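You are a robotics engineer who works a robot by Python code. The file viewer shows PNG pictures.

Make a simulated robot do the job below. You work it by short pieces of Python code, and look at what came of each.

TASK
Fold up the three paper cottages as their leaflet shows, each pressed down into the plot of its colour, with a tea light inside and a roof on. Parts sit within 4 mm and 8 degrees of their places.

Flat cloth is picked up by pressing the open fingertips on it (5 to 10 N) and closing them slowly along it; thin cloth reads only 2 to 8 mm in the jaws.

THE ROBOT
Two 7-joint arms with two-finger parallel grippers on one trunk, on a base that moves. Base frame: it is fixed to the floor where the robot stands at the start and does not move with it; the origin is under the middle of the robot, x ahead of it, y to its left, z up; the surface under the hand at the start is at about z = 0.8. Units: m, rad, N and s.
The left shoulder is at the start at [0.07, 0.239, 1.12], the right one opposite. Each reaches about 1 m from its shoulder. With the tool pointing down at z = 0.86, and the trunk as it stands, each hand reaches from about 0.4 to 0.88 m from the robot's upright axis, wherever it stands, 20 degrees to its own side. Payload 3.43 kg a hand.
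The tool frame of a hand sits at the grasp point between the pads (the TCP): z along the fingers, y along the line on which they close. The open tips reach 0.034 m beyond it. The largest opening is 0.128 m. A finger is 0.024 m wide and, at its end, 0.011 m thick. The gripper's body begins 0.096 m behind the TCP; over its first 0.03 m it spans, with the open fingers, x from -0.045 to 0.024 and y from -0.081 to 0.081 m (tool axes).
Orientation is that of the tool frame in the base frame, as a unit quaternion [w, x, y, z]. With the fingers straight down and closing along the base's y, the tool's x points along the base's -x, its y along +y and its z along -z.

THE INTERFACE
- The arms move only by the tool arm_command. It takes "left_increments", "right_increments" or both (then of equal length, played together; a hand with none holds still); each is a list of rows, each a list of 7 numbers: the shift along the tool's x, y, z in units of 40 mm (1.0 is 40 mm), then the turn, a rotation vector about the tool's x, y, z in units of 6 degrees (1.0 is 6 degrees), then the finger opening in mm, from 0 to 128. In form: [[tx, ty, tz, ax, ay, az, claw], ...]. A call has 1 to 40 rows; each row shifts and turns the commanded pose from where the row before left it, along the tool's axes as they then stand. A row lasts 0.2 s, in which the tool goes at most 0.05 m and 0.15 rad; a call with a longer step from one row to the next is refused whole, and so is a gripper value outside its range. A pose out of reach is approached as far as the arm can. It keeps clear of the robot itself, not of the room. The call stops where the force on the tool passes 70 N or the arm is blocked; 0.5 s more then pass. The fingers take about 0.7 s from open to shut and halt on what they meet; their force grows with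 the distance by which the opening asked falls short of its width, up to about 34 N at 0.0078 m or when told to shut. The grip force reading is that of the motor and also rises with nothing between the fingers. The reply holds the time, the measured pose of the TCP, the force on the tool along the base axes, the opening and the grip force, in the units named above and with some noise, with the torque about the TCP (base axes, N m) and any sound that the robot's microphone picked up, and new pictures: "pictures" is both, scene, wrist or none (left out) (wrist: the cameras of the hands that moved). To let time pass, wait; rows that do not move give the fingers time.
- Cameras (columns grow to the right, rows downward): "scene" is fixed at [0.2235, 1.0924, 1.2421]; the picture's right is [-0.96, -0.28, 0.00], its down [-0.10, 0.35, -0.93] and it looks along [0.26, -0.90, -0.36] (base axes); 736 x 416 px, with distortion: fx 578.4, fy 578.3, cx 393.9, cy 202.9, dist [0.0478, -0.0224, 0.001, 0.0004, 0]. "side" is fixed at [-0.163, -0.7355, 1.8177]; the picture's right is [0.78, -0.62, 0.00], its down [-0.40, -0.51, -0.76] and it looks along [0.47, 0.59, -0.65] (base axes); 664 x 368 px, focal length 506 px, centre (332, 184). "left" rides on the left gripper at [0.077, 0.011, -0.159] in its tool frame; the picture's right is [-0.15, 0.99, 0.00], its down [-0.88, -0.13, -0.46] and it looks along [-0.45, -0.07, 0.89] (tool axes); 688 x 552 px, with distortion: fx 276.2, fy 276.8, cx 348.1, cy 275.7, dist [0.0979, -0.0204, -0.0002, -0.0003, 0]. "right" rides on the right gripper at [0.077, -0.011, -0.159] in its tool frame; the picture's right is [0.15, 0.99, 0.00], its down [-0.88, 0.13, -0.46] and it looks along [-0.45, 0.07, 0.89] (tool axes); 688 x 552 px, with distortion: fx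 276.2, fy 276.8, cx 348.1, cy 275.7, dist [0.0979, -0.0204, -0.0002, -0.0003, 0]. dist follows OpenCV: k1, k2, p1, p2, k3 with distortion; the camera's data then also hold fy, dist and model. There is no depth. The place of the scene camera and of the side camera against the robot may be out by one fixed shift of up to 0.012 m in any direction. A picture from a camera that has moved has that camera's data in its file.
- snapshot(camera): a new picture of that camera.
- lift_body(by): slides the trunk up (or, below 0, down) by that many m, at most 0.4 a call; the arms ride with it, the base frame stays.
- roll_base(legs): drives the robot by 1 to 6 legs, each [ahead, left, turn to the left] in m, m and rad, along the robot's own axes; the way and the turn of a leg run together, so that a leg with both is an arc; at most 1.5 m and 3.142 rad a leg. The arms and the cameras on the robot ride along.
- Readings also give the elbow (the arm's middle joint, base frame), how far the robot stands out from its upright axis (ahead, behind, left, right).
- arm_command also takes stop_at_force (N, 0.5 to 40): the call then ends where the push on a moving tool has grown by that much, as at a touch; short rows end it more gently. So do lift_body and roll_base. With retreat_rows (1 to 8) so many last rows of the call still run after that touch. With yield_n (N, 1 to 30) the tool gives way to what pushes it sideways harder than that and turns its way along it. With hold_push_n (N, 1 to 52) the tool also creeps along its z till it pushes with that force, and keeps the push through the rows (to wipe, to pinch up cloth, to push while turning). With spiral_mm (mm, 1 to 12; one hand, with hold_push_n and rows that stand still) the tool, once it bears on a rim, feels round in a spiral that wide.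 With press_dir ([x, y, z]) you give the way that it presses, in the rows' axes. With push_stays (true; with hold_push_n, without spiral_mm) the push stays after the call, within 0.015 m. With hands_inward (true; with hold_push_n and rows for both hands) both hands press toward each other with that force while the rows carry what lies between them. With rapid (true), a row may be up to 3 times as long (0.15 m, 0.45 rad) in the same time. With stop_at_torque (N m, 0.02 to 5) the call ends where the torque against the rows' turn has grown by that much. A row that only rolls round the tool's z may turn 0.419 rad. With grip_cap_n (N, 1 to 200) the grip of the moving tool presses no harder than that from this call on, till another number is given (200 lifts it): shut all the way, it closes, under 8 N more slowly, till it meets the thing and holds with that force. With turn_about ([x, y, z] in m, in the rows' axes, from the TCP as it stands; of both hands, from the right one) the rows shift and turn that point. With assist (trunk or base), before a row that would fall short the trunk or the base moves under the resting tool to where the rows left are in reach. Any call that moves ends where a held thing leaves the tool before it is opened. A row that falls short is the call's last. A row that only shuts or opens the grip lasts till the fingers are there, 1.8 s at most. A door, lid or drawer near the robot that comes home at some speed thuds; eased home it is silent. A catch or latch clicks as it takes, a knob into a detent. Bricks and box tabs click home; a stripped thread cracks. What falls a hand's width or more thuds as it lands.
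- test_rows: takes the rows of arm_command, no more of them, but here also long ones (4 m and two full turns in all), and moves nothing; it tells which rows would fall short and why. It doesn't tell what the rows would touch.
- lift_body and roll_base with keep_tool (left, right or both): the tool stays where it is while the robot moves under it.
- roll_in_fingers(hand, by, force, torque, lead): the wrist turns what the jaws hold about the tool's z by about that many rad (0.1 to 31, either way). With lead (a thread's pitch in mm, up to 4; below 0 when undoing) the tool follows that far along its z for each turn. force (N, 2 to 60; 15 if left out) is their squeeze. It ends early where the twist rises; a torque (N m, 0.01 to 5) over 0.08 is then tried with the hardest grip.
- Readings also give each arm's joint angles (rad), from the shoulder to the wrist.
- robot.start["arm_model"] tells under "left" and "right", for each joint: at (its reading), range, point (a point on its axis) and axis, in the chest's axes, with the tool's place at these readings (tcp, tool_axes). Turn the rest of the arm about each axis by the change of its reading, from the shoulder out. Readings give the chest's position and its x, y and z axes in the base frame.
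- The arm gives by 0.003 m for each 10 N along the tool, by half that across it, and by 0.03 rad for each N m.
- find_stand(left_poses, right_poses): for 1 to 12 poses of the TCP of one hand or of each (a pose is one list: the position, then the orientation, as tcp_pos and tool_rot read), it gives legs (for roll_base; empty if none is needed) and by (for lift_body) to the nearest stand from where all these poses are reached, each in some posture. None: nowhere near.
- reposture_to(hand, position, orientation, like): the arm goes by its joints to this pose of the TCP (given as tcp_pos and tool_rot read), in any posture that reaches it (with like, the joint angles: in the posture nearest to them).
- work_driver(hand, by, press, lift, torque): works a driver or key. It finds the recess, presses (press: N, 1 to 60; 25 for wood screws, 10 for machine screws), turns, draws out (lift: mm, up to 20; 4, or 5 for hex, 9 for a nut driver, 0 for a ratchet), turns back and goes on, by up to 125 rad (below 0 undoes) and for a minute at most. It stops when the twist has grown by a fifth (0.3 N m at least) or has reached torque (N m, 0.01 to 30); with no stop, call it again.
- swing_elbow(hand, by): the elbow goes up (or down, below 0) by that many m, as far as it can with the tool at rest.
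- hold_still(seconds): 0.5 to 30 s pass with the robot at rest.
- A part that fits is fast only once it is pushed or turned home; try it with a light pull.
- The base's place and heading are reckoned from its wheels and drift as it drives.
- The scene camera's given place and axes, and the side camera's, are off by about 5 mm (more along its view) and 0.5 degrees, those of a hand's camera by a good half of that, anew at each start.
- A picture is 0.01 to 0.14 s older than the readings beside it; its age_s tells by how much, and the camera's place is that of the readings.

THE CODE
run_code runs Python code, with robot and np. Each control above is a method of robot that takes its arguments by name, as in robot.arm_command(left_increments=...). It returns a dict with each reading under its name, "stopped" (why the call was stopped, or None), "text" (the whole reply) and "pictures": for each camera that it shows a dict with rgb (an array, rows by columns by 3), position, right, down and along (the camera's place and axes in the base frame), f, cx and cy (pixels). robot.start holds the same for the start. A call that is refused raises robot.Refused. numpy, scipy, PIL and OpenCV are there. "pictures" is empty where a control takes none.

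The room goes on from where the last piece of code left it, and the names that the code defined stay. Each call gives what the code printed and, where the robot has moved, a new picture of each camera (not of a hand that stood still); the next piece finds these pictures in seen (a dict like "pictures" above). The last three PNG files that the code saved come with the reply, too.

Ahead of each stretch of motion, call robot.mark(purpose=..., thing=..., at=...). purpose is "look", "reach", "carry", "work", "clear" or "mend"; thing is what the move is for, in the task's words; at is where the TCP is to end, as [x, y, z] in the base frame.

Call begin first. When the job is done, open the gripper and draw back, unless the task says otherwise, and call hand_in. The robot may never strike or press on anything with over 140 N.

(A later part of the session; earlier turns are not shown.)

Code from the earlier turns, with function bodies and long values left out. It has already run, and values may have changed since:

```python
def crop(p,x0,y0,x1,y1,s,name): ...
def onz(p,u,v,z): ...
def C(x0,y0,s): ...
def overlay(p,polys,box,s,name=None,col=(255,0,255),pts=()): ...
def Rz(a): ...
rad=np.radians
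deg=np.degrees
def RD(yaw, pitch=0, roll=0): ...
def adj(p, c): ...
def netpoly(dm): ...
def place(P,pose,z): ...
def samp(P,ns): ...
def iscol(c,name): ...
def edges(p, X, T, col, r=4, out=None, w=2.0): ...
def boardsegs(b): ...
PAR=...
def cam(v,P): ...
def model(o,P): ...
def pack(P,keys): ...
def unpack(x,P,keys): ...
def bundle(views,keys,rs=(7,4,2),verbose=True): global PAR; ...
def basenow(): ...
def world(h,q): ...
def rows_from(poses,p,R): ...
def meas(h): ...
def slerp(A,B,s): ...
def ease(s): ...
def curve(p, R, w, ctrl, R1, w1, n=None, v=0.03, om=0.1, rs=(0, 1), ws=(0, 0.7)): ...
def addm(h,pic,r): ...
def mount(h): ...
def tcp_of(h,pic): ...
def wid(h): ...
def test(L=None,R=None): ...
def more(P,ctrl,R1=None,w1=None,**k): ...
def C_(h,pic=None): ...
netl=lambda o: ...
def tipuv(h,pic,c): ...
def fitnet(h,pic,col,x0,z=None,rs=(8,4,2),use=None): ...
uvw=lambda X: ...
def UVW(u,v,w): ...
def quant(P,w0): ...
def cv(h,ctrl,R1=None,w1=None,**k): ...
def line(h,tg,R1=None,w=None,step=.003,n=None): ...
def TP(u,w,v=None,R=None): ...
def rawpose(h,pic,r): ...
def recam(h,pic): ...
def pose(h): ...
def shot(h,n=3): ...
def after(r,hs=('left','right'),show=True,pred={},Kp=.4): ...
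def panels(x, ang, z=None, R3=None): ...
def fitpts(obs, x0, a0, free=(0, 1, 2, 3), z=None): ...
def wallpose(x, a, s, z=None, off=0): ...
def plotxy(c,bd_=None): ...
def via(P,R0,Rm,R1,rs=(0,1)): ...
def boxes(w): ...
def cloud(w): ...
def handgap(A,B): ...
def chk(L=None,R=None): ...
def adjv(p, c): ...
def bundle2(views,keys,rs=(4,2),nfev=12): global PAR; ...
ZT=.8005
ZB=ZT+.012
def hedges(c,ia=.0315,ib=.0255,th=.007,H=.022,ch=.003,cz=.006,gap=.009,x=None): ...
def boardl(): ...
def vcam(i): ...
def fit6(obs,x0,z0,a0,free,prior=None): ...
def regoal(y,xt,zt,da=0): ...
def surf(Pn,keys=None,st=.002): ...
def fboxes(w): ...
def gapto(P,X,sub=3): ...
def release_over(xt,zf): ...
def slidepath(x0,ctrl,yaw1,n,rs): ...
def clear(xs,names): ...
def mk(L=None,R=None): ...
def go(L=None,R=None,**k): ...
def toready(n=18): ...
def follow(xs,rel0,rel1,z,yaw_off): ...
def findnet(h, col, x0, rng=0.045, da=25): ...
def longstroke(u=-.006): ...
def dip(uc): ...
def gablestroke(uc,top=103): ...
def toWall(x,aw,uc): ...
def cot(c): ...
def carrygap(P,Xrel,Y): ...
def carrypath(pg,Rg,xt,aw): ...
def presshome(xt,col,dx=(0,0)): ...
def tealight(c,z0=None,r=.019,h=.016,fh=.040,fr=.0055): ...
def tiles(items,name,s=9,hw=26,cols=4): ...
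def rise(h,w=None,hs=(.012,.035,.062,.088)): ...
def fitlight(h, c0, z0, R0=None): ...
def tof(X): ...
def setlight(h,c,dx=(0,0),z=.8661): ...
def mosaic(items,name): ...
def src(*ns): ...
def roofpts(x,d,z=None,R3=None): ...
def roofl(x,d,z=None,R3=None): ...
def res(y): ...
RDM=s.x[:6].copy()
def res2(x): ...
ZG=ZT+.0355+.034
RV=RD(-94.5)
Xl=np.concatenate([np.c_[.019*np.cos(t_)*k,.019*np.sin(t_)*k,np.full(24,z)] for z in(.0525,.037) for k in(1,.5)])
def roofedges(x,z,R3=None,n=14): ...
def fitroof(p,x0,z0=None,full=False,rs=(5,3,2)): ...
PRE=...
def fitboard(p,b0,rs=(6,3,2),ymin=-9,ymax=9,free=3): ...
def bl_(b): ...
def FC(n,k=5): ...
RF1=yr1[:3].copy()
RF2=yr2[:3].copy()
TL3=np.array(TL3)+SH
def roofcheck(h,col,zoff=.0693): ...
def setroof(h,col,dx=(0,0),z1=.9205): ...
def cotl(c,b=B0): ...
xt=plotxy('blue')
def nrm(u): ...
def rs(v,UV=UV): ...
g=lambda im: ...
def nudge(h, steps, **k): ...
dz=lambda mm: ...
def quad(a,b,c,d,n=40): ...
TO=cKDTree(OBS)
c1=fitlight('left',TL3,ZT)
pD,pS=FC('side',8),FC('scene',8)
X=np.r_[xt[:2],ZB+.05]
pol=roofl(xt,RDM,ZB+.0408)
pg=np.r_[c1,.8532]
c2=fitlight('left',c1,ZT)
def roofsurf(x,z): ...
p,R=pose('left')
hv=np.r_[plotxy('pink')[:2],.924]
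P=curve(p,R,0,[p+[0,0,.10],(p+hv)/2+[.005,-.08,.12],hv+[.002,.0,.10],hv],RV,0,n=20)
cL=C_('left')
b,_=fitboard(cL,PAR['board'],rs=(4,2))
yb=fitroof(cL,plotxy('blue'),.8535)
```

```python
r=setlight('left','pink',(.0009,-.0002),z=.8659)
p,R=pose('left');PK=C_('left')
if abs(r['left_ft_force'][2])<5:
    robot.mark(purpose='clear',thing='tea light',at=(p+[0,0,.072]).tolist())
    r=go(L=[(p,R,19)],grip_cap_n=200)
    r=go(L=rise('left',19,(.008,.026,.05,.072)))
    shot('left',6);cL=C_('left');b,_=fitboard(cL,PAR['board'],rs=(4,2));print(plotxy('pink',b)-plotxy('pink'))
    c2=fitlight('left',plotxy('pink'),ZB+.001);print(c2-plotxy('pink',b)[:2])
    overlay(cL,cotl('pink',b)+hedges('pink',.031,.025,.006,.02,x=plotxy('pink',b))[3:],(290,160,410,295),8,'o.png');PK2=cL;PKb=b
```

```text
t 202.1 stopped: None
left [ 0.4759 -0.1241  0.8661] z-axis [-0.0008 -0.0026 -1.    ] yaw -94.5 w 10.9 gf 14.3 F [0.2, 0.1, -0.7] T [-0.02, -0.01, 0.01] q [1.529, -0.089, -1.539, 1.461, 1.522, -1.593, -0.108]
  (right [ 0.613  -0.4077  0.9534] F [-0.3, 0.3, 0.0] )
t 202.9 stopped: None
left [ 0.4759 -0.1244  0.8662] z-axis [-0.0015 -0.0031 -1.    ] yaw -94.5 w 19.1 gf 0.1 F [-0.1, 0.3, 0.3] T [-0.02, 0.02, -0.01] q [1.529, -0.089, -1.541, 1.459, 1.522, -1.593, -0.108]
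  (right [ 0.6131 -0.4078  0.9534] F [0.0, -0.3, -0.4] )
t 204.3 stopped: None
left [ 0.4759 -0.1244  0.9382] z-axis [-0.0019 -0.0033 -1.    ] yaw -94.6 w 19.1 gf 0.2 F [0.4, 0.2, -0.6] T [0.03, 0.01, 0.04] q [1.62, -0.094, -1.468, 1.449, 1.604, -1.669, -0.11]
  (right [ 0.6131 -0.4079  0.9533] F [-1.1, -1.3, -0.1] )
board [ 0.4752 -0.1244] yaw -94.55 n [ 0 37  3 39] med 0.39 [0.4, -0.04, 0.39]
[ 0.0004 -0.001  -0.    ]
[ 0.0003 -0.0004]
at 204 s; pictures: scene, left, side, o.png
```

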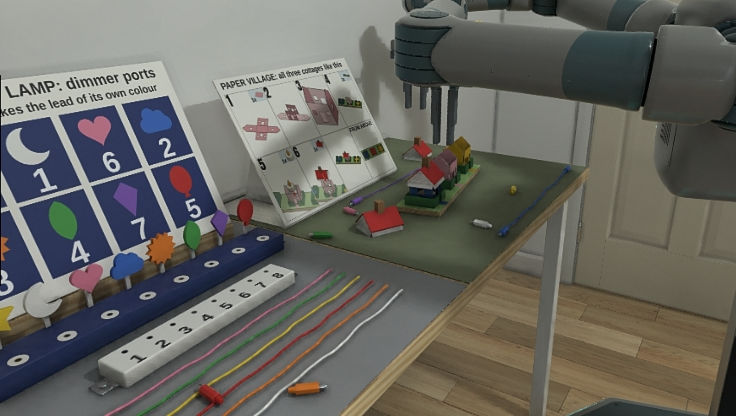

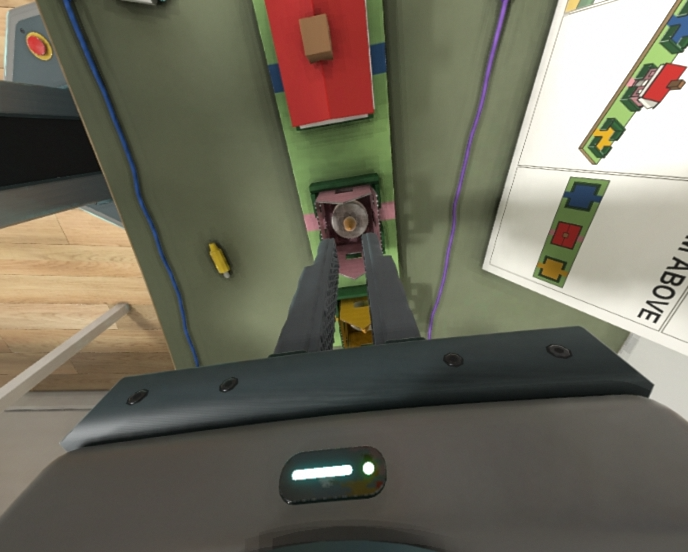

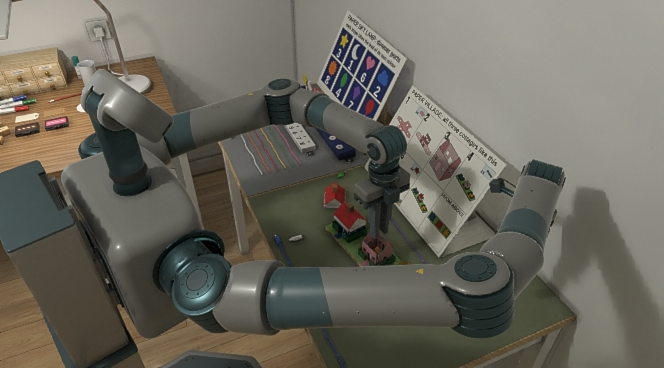

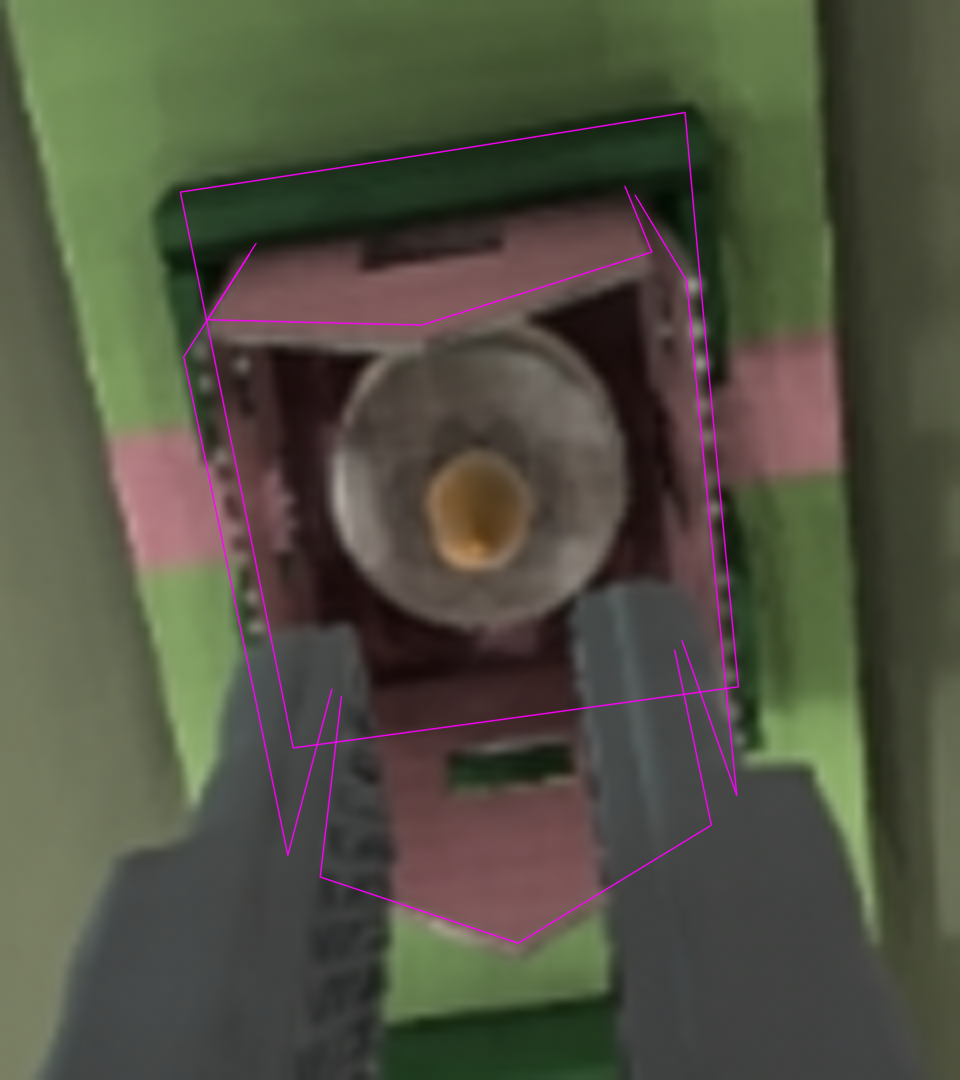

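```python
f=C(290,160,8);xp=plotxy('pink',PKb)
loc=lambda X,x:np.round(((X-np.r_[x[:2],0])@Rz(x[2]))[:2]*1000,1)
for nm,u,z in(('G-',(428,343),.073),('G+',(520,951),.073),('W-',(205,380),.052),('W-',(257,630),.052),('W+',(692,282),.052),('W+',(737,740),.052)): print(nm,loc(onz(PK2,*f(*u),ZB+.001+z),xp))
p,R=pose('left');hv=np.r_[RF1[:2],.905];Rg=RD(deg(RF1[2])-180)
P=curve(p,R,19,[p+[.005,.01,.04],hv+[0,-.05,.085],hv],Rg,30,n=11,ws=(.1,.6))
print(gapto(P,roofsurf(plotxy('blue'),.8535)),gapto(P,cot('pink')),gapto(P,roofsurf(RF1,ZT)));chk(P,None)
robot.mark(purpose='reach',thing='roof',at=np.r_[RF1[:2],ZG].tolist())
r=go(L=P)
cL=C_('left');y=fitroof(cL,RF1);print(y[:2]-pose('left')[0][:2])
overlay(cL,roofl(y,RDM),(275,150,425,300),6,'o.png');
```

```text
G- [-31.3   0.3]
G+ [33.9  0.1]
W- [-26.2 -24.3]
W- [  1.3 -24.3]
W+ [-28.6  26.7]
W+ [22.  26.8]
[70.0, 57.6, 45.3, 32.6, 29.0, 27.4, 37.6, 48.3, 65.7, 74.0, 80.1] [32.2, 32.8, 40.3, 49.5, 70.7, 99.1, 126.7, 151.7, 173.2, 189.4, 199.7] [221.4, 210.3, 190.4, 164.8, 137.5, 111.6, 87.4, 63.2, 44.7, 30.0, 20.4]
n 11 hand gap mm [150, 164, 183, 208, 237, 267, 297, 324, 344, 358, 366]
left max step 0.035 turn 0.075 lowest 0.071
test: every row is in reach
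t 206.9 stopped: None
left [0.5408 0.1301 0.9049] z-axis [-0.0004 -0.0017 -1.    ] yaw -130.4 w 30.0 gf 0.0 F [-0.3, -0.4, 0.5] T [0.0, 0.0, 0.01] q [1.536, 0.45, -1.447, 1.726, 1.553, -1.677, -1.007]
  (right [ 0.6131 -0.4079  0.9533] F [0.0, -0.6, 0.0] )
roof [0.5414 0.1304] yaw 49.7 z 0.8005 roll 0.0 pitch 0.0 n 66 [14  9 12  8  9 14] med 0.29
[0.0006 0.0003]
at 207 s; pictures: scene, left, side, o.png
```

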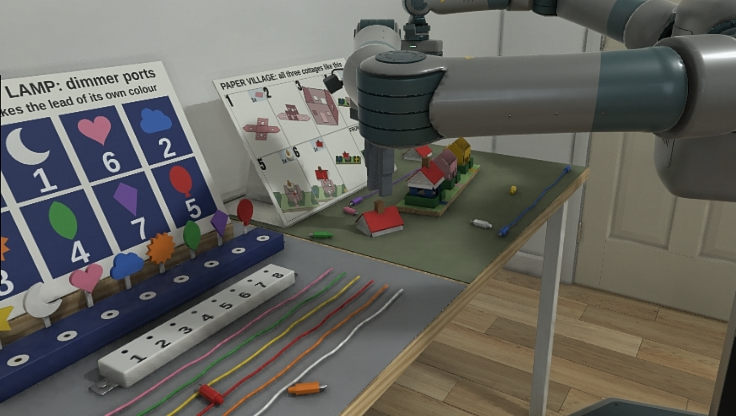

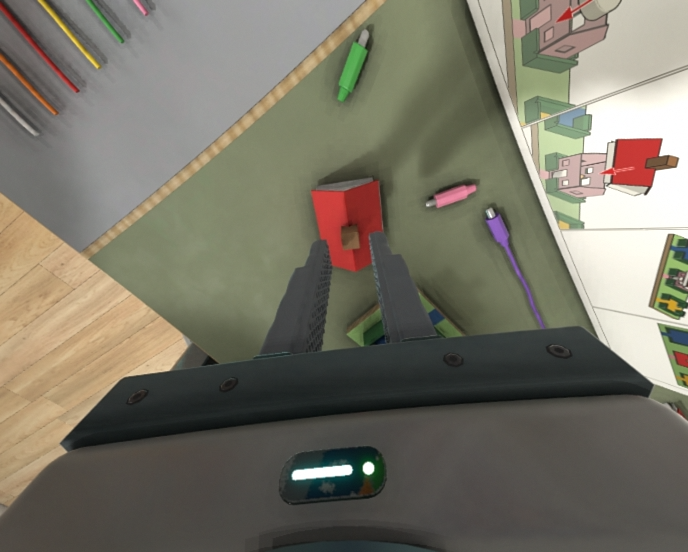

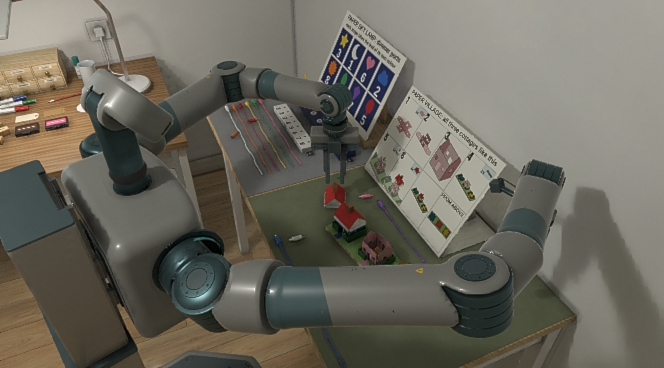

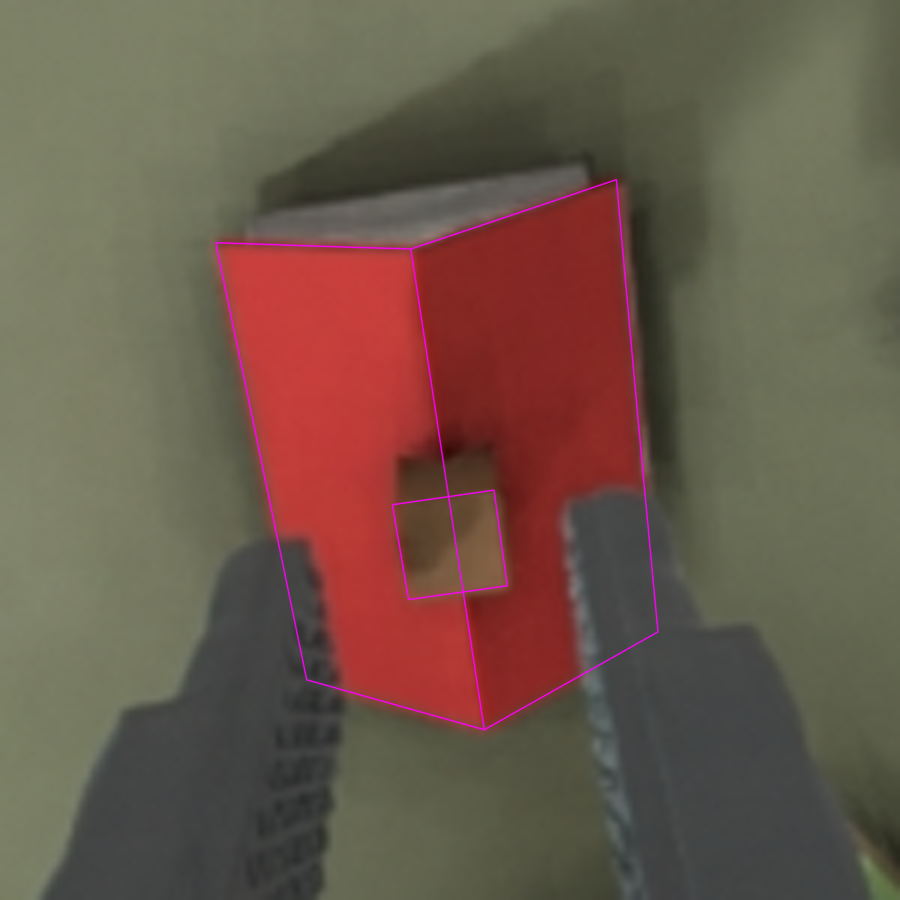

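```python
RF1=y[:3].copy();pg=np.r_[RF1[:2],ZG];Rg=RD(deg(RF1[2])-180)
P=cv('left',[pg],Rg,22,n=4,ws=(.3,1))+[(pg,Rg,0)]
robot.mark(purpose='reach',thing='roof',at=pg.tolist())
r=go(L=P,grip_cap_n=20)
cL=C_('left');y=fitroof(cL,RF1);p,R=pose('left');print('in hand',(np.r_[y[:2],ZT]-p)@R,'raw z',r['left_tcp_pos'][2]);ZOFF=p[2]-ZT
overlay(cL,roofl(y,RDM),(275,150,425,300),6,'o.png')
Xr=np.array([[a,b_,.0695] for a in np.linspace(-.037,.037,12) for b_ in np.linspace(-.031,.031,11)])
xp=plotxy('pink')+[.0005,-.0007,0];ax=np.array([np.cos(xp[2]),np.sin(xp[2])]);ac=np.array([-np.sin(xp[2]),np.cos(xp[2]),0]);AX=np.r_[ax,0]
hv=np.r_[xp[:2],.961]+AX*.0013
P=curve(p,R,0,[p+[0,0,.13],(p+hv)/2+[.005,-.02,.115],hv+[0,.0,.06],hv],RD(-94.55),0,n=15,rs=(.1,.85))
print(carrygap(P,Xr,cot('pink')),carrygap(P,Xr,roofsurf(plotxy('blue'),.8535)));chk(P,None)
```

```text
t 209.0 stopped: None
left [0.5415 0.1305 0.8696] z-axis [ 0.001   0.0018 -1.    ] yaw -130.3 w 13.0 gf 19.9 F [1.1, -0.7, 0.9] T [0.0, -0.02, 0.02] q [1.487, 0.447, -1.473, 1.724, 1.497, -1.644, -1.011]
  (right [ 0.6131 -0.4079  0.9533] F [0.3, -0.2, 0.1] )
roof [0.5414 0.1307] yaw 49.5 z 0.8005 roll 0.0 pitch 0.0 n 57 [14 10  6  2 11 14] med 0.21
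in hand [-0.0001 -0.0002  0.0691] raw z 0.8693
[181, 178, 172, 160, 145, 127, 107, 84, 65, 53, 50, 42, 30, 16, 5] [76, 65, 51, 41, 35, 24, 20, 27, 33, 34, 41, 45, 47, 49, 49]
n 15 hand gap mm [368, 364, 358, 348, 331, 309, 283, 257, 231, 206, 184, 165, 152, 146, 145]
left max step 0.032 turn 0.073 lowest 0.046
test: every row is in reach
at 209 s; pictures: scene, left, side, o.png
```

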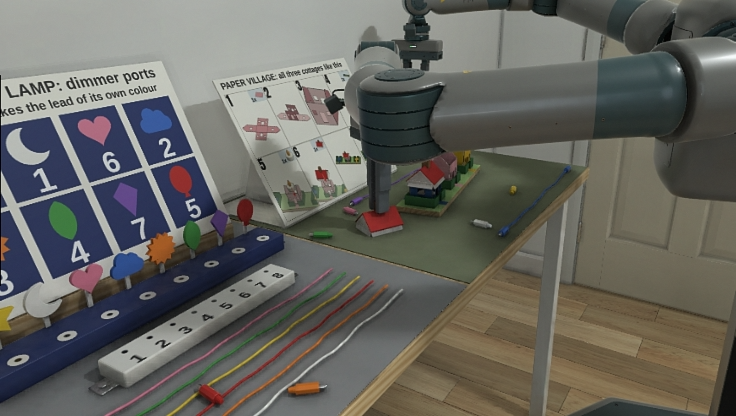

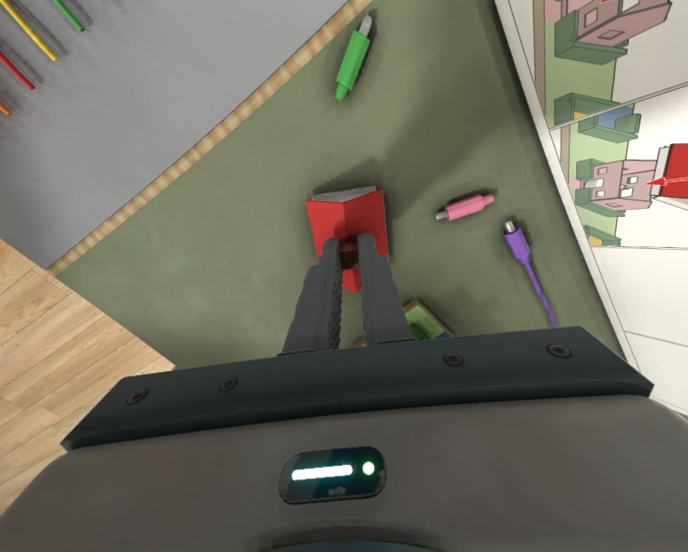

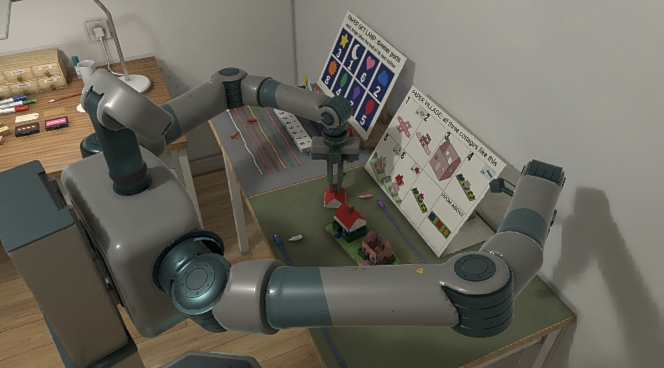

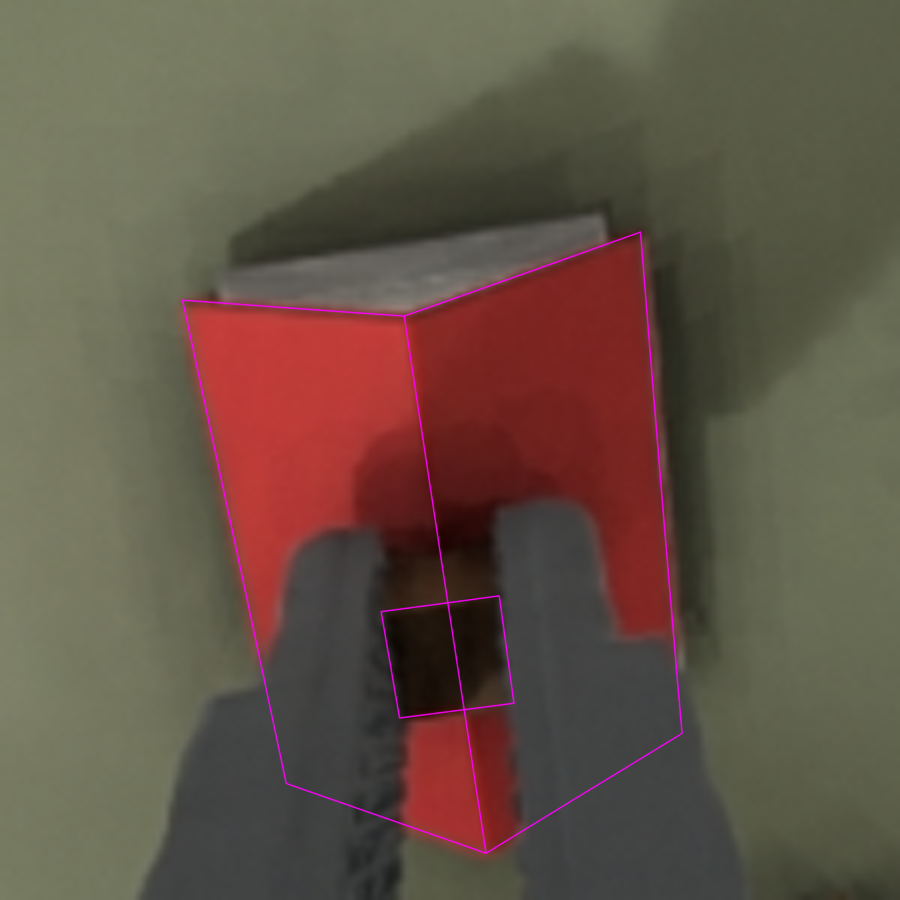

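```python
P=curve(p,R,0,[p+[0,0,.135],(p+hv)/2+[.005,-.02,.125],hv+[0,.0,.06],hv],RD(-94.55),0,n=15,rs=(.1,.85))
robot.mark(purpose='carry',thing='roof',at=np.r_[xp[:2],.9228].tolist())
r=go(L=P)
y,b=roofcheck('left','pink',ZOFF)
cL=C_('left');y0=fitroof(PK2,plotxy('blue'),.8535);y1=fitroof(cL,plotxy('blue'),.8535)
xp=plotxy('pink',PKb)+np.r_[(y1-y0)[:2],0];print('plot by the blue roof',xp,'roof in plot frame',loc(np.r_[y[:2],0],xp),'by lawn',loc(np.r_[y[:2],0],plotxy('pink',b)))
overlay(cL,cotl('pink',PKb+np.r_[(y1-y0)[:2],0])+hedges('pink',.031,.025,.006,.02,x=xp)[2:],(285,155,415,305),7,'o.png');
```

```text
t 212.5 stopped: None
left [ 0.4749 -0.1252  0.9613] z-axis [-0.0007 -0.0007 -1.    ] yaw -94.6 w 12.9 gf 20.0 F [-0.8, 0.4, 0.2] T [-0.01, 0.01, 0.01] q [1.66, -0.098, -1.457, 1.442, 1.642, -1.681, -0.112]
  (right [ 0.6131 -0.4079  0.9533] F [0.0, 0.0, 1.2] )
roof [ 0.4746 -0.1252] yaw -94.8 z 0.8922 roll 0.0 pitch 0.0 n 57 [ 2 11 14 14 10  6] med 0.12
board [ 0.4764 -0.1237] yaw -94.54 n [ 0 26  3 49] med 0.34 [0.51, -0.02, 0.23]
roof - plot (hand camera) [-0.0018 -0.0016 -0.0053] plot by camera - model [ 0.0016 -0.0002  0.0002]
roof [ 0.4849 -0.0047] yaw -94.4 z 0.8535 roll 0.0 pitch 0.0 n 52 [14 11  0  0 13 14] med 0.07
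roof [ 0.4859 -0.0046] yaw -94.3 z 0.8535 roll 0.0 pitch 0.0 n 54 [14 12  0  0 14 14] med 0.08
plot by the blue roof [ 0.4762 -0.1243 -1.6503] roof in plot frame [ 1.  -1.5] by lawn [ 1.7 -1.6]
at 213 s; pictures: scene, left, side, d.png, o.png
```

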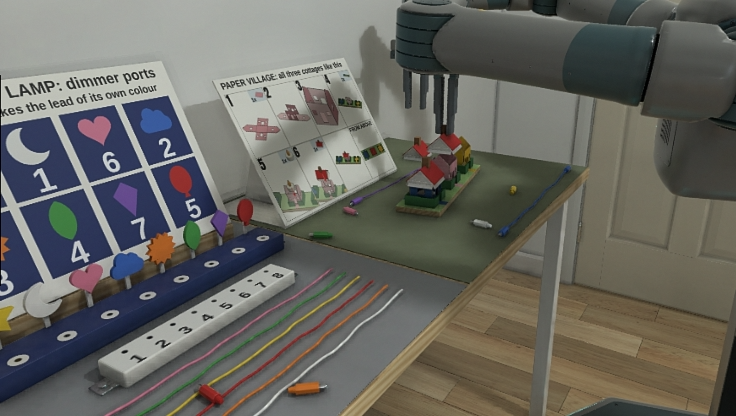

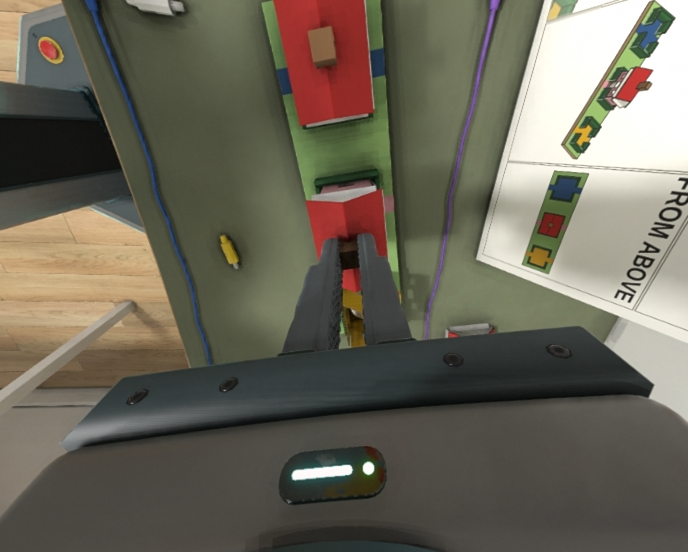

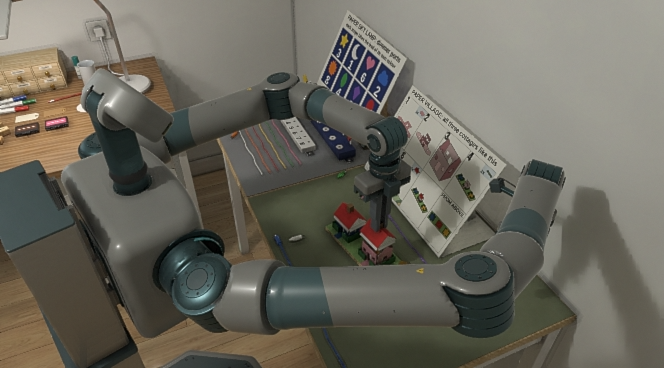

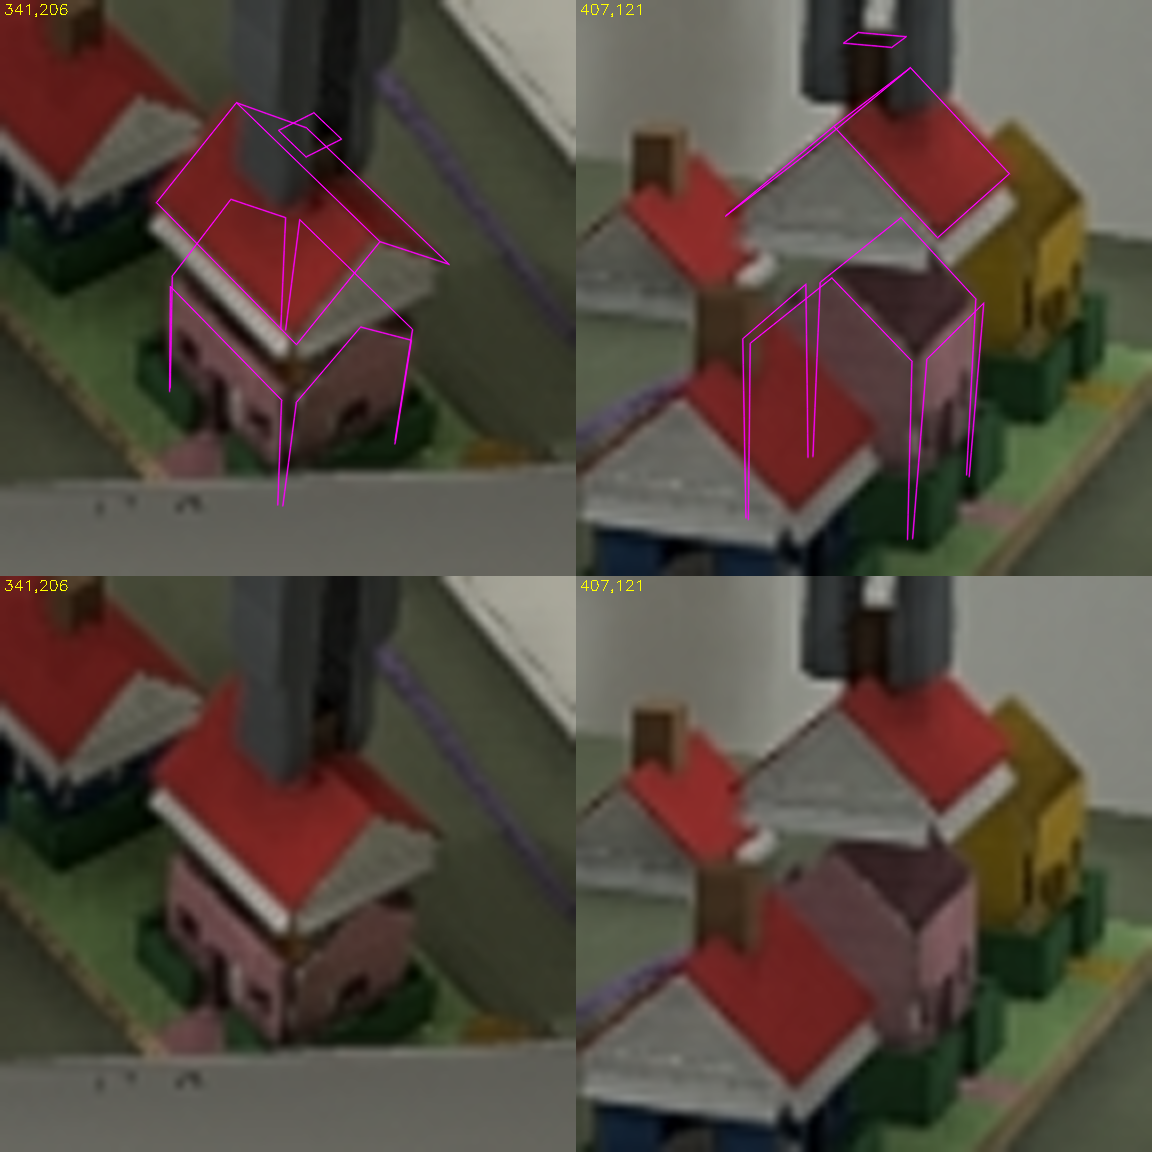

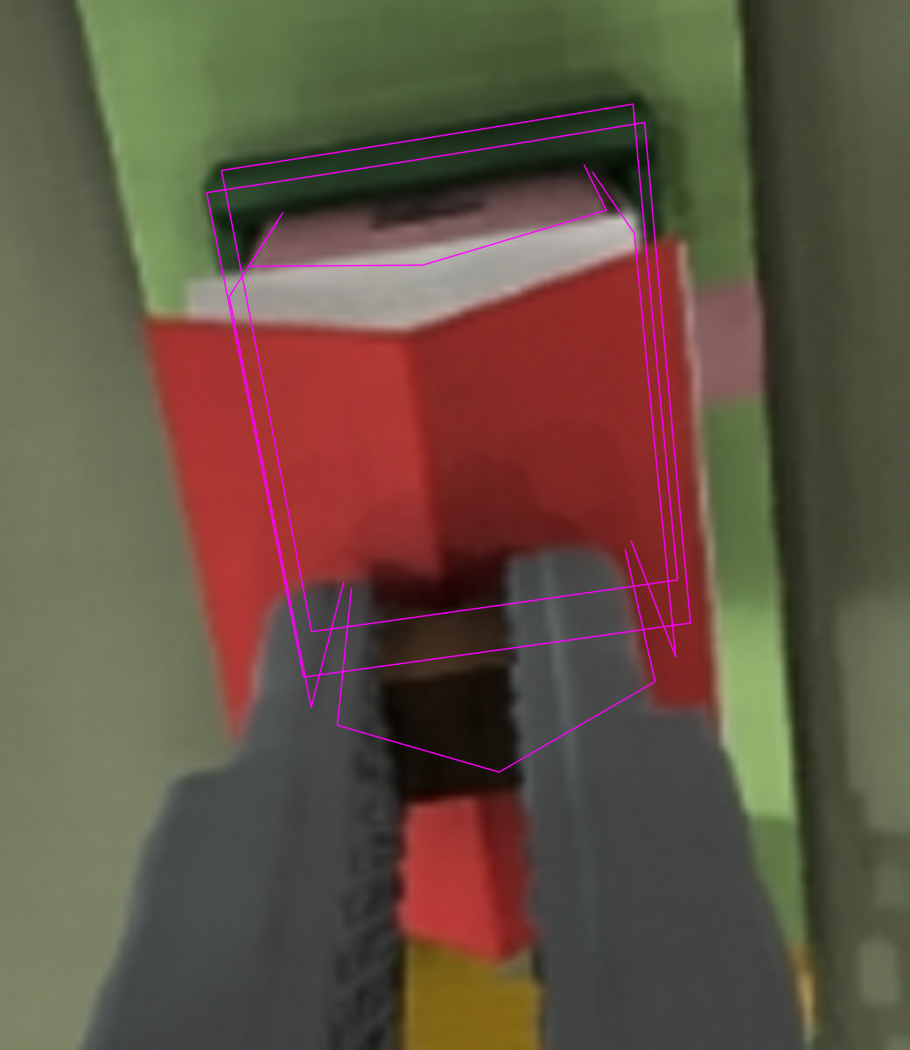

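```python
def seat(h,a0,c0,am,cl=-1.3,cr=2.3,dzo=0.):
    z0=pose(h)[0][2]
    T=[(am,cl,.9565,.4),(am,cl,.952,.8),(am,cl,.9475,1.3),(am/2,cl,.943,1.9),(.2,cl,.9385,2.5),(.2,cl,.934,3.1),(.2,cl,.930,3.3),(.2,cl,.927,3.3),(.2,cl+.2,.9268,3.3),(.2,(cl+cr)/2,.9268,3.3),(.2,cr,.9266,3.2),(.2,cr,.9254,2.1),(.2,cr*.6,.924,1),(.2,.4,.9226,0),(.2,.3,.9217,0)]
    st=[(AX*(a-a0)*.001+ac*(c-c0)*.001+[0,0,z+dzo-z0],AX*rad(ro)) for a,c,z,ro in T]
    robot.mark(purpose='carry',thing='roof',at=(pose(h)[0]+st[-1][0]).tolist())
    return nudge(h,st,stop_at_force=7)
r=seat('left',1.2,-1.55,1.5,dzo=-.0002)
y,b=roofcheck('left','pink',ZOFF)
p,R=pose('left');y6=fitroof(C_('left'),np.r_[p[:2],xp[2]],p[2]-ZOFF,full=True);print(r['left_tcp_pos'])
```

```text
t 216.0 stopped: None
left [ 0.4752 -0.1247  0.9223] z-axis [ 0.0049  0.0024 -1.    ] yaw -94.4 w 12.9 gf 19.5 F [0.0, -0.6, 1.8] T [0.07, -0.08, 0.02] q [1.606, -0.096, -1.497, 1.454, 1.587, -1.646, -0.103]
  (right [ 0.6131 -0.4079  0.9533] F [0.4, 0.2, 0.1] )
mean None
roof [ 0.4753 -0.1245] yaw -94.7 z 0.8532 roll 0.0 pitch 0.0 n 57 [ 2 11 14 14 10  6] med 0.11
board [ 0.4749 -0.1231] yaw -94.57 n [ 0 34  0 47] med 0.39 [0.42, 0.35]
roof - plot (hand camera) [ 0.0004 -0.0015 -0.0027] plot by camera - model [ 0.0001  0.0003 -0.0004]
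roof [ 0.4753 -0.1248] yaw -94.7 z 0.8533 roll -0.2 pitch -0.6 n 57 [ 2 11 14 14 10  6] med 0.08
[0.4751, -0.1248, 0.9226]
at 216 s; pictures: scene, left, side, d.png, o.png
```

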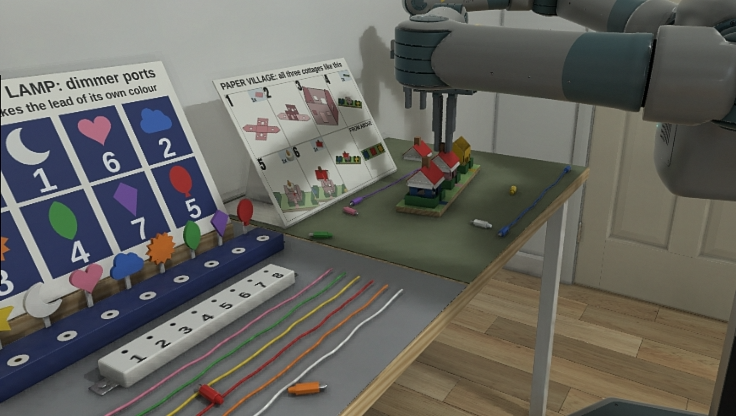

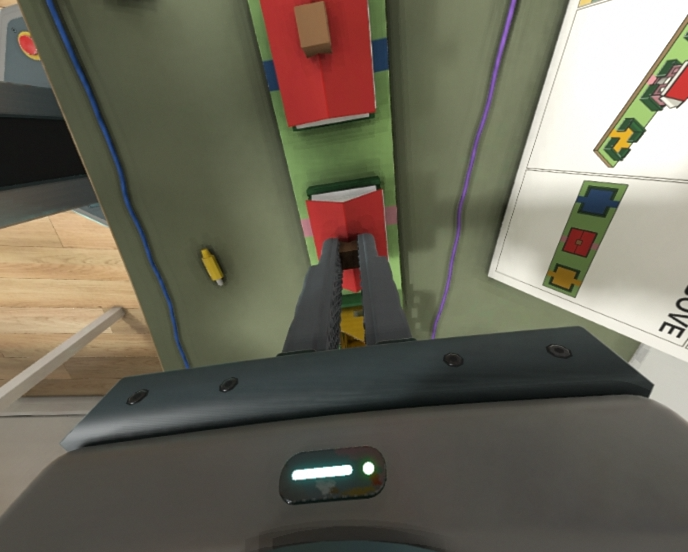

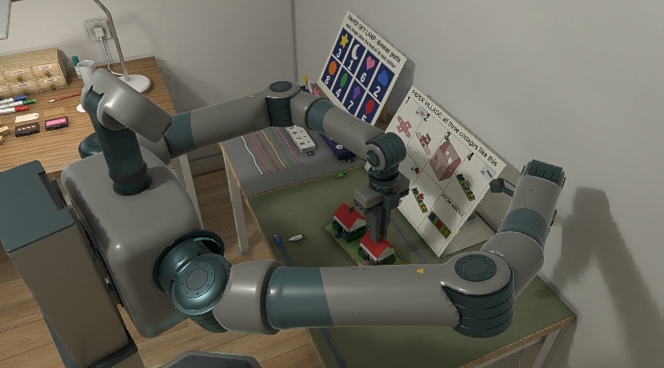

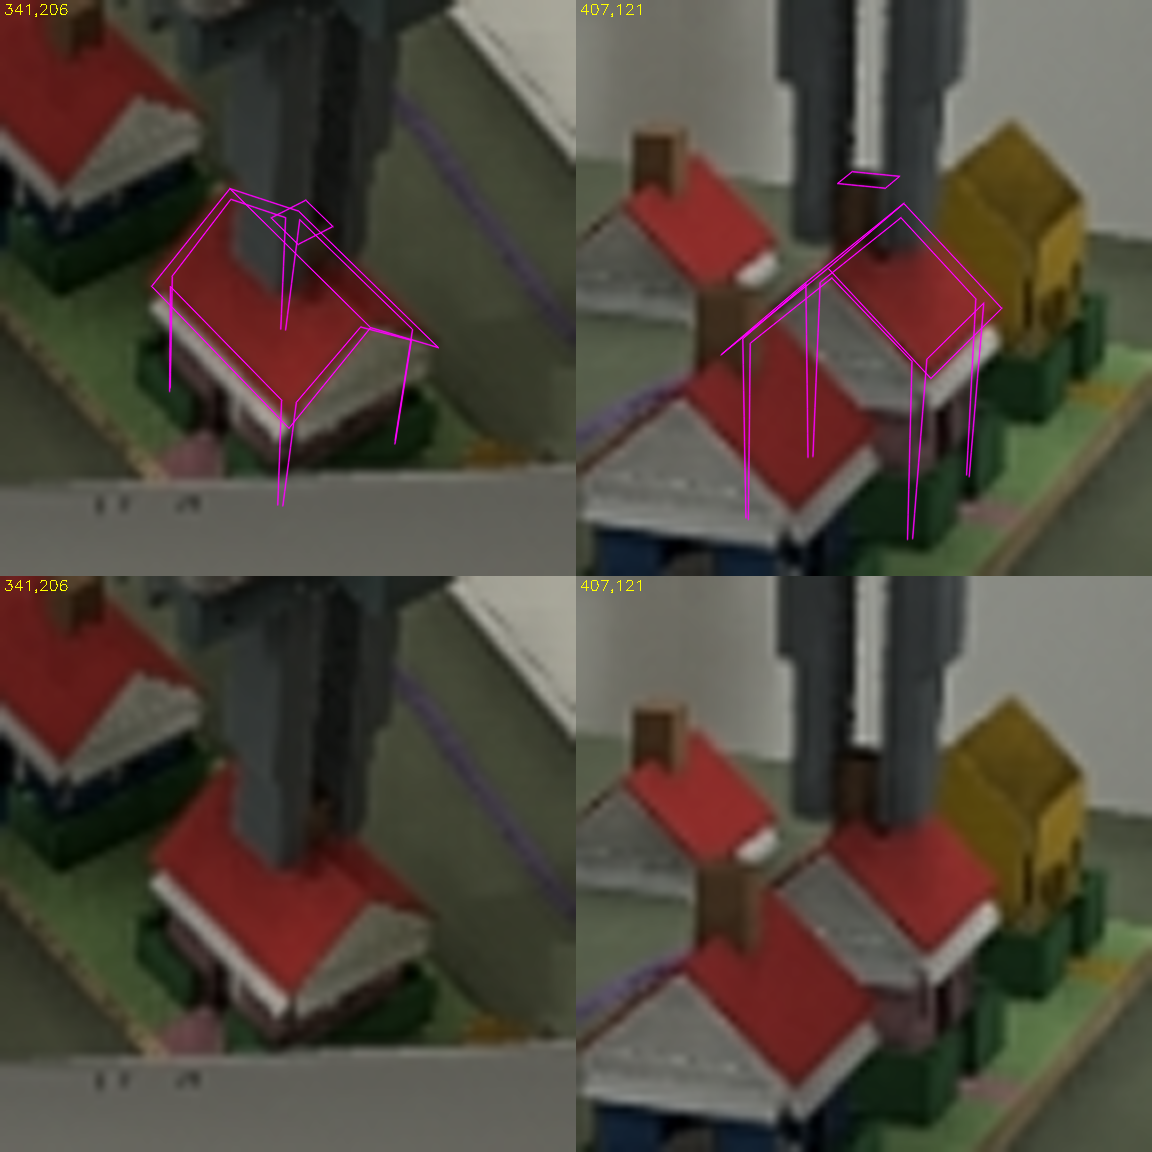

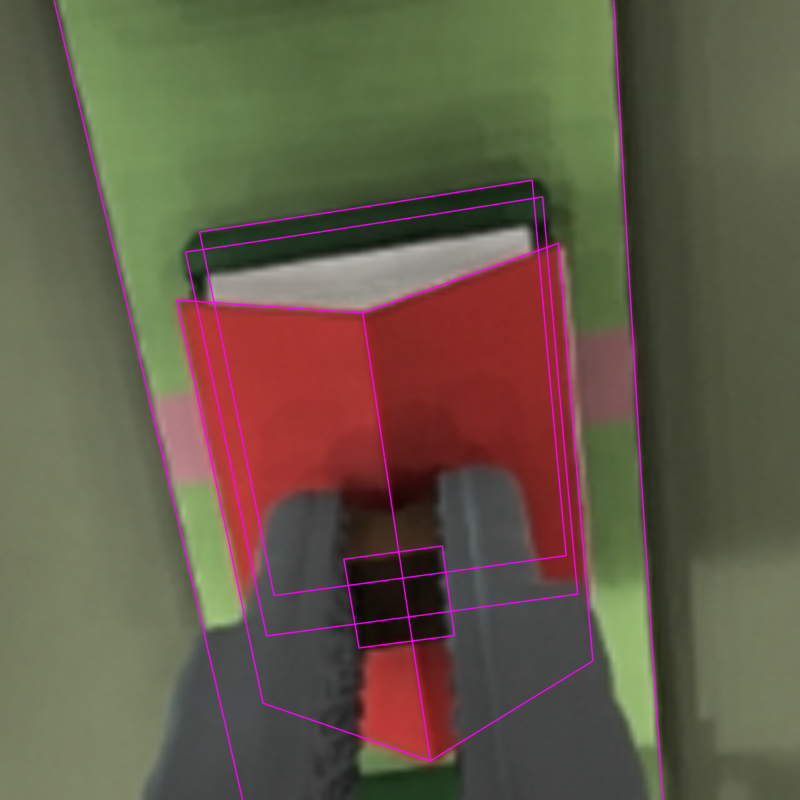

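```python
p,R=pose('left');pk=np.array([.38,.22,1.02])
robot.mark(purpose='clear',thing='roof',at=pk.tolist())
r=go(L=[(p,R,28)],grip_cap_n=200)
p,R=pose('left')
P=[(p+[0,0,.008],R,28),(p+[0,0,.024],R,28)]
P=more(P,[p+[0,0,.085],pk+[.02,-.12,0],pk],RV,28,n=13)
print(gapto(P,roofsurf(plotxy('blue'),.8535)),gapto(P,roofsurf(plotxy('pink'),.8535)));chk(P,None)
r=go(L=P)
shot('right',6);cR_=C_('right');y=fitroof(cR_,RF2);yz=fitroof(cR_,RF2,full='z');print(pose('right')[0])
overlay(cR_,roofl(y,RDM),(285,105,395,225),7,'o.png')
# gable tips and wall tops of the yellow cottage, from the picture taken over it
crop(PRE['R'],305,165,400,285,9,'d.png')
```

```text
t 217.3 stopped: None
left [ 0.4754 -0.1245  0.9216] z-axis [ 0.0045  0.0023 -1.    ] yaw -94.4 w 27.7 gf 0.1 F [0.2, 0.3, -0.5] T [0.01, 0.0, 0.02] q [1.604, -0.094, -1.496, 1.454, 1.588, -1.646, -0.105]
  (right [ 0.6132 -0.4079  0.9533] F [-0.4, -0.9, -0.3] )
[74.4, 75.2, 77.8, 74.4, 69.3, 63.8, 61.5, 66.3, 76.1, 96.5, 122.3, 146.0, 170.0, 191.2, 207.5] [6.4, 6.3, 12.7, 25.1, 38.9, 58.6, 81.0, 106.3, 137.3, 170.8, 204.7, 236.9, 266.0, 290.4, 308.7]
n 15 hand gap mm [145, 145, 149, 165, 190, 221, 256, 293, 332, 369, 405, 438, 465, 487, 501]
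left max step 0.039 turn 0.001 lowest 0.095
test: every row is in reach
t 220.8 stopped: None
left [0.3804 0.2204 1.0198] z-axis [ 0.0004 -0.0022 -1.    ] yaw -94.5 w 27.7 gf 0.0 F [0.3, 0.2, 0.3] T [-0.02, 0.0, 0.01] q [1.761, 0.744, -1.36, 2.239, 1.888, -1.738, -0.115]
  (right [ 0.6131 -0.4078  0.9534] F [0.4, -0.4, 0.8] )
roof [ 0.5945 -0.3596] yaw 83.7 z 0.8005 roll 0.0 pitch 0.0 n 84 [14 14 14 14 14 14] med 0.38
roof [ 0.5946 -0.3593] yaw 83.7 z 0.8020 roll 0.0 pitch 0.0 n 84 [14 14 14 14 14 14] med 0.33
[ 0.6131 -0.4078  0.9534]
at 221 s; pictures: scene, left, side, o.png, d.png
```

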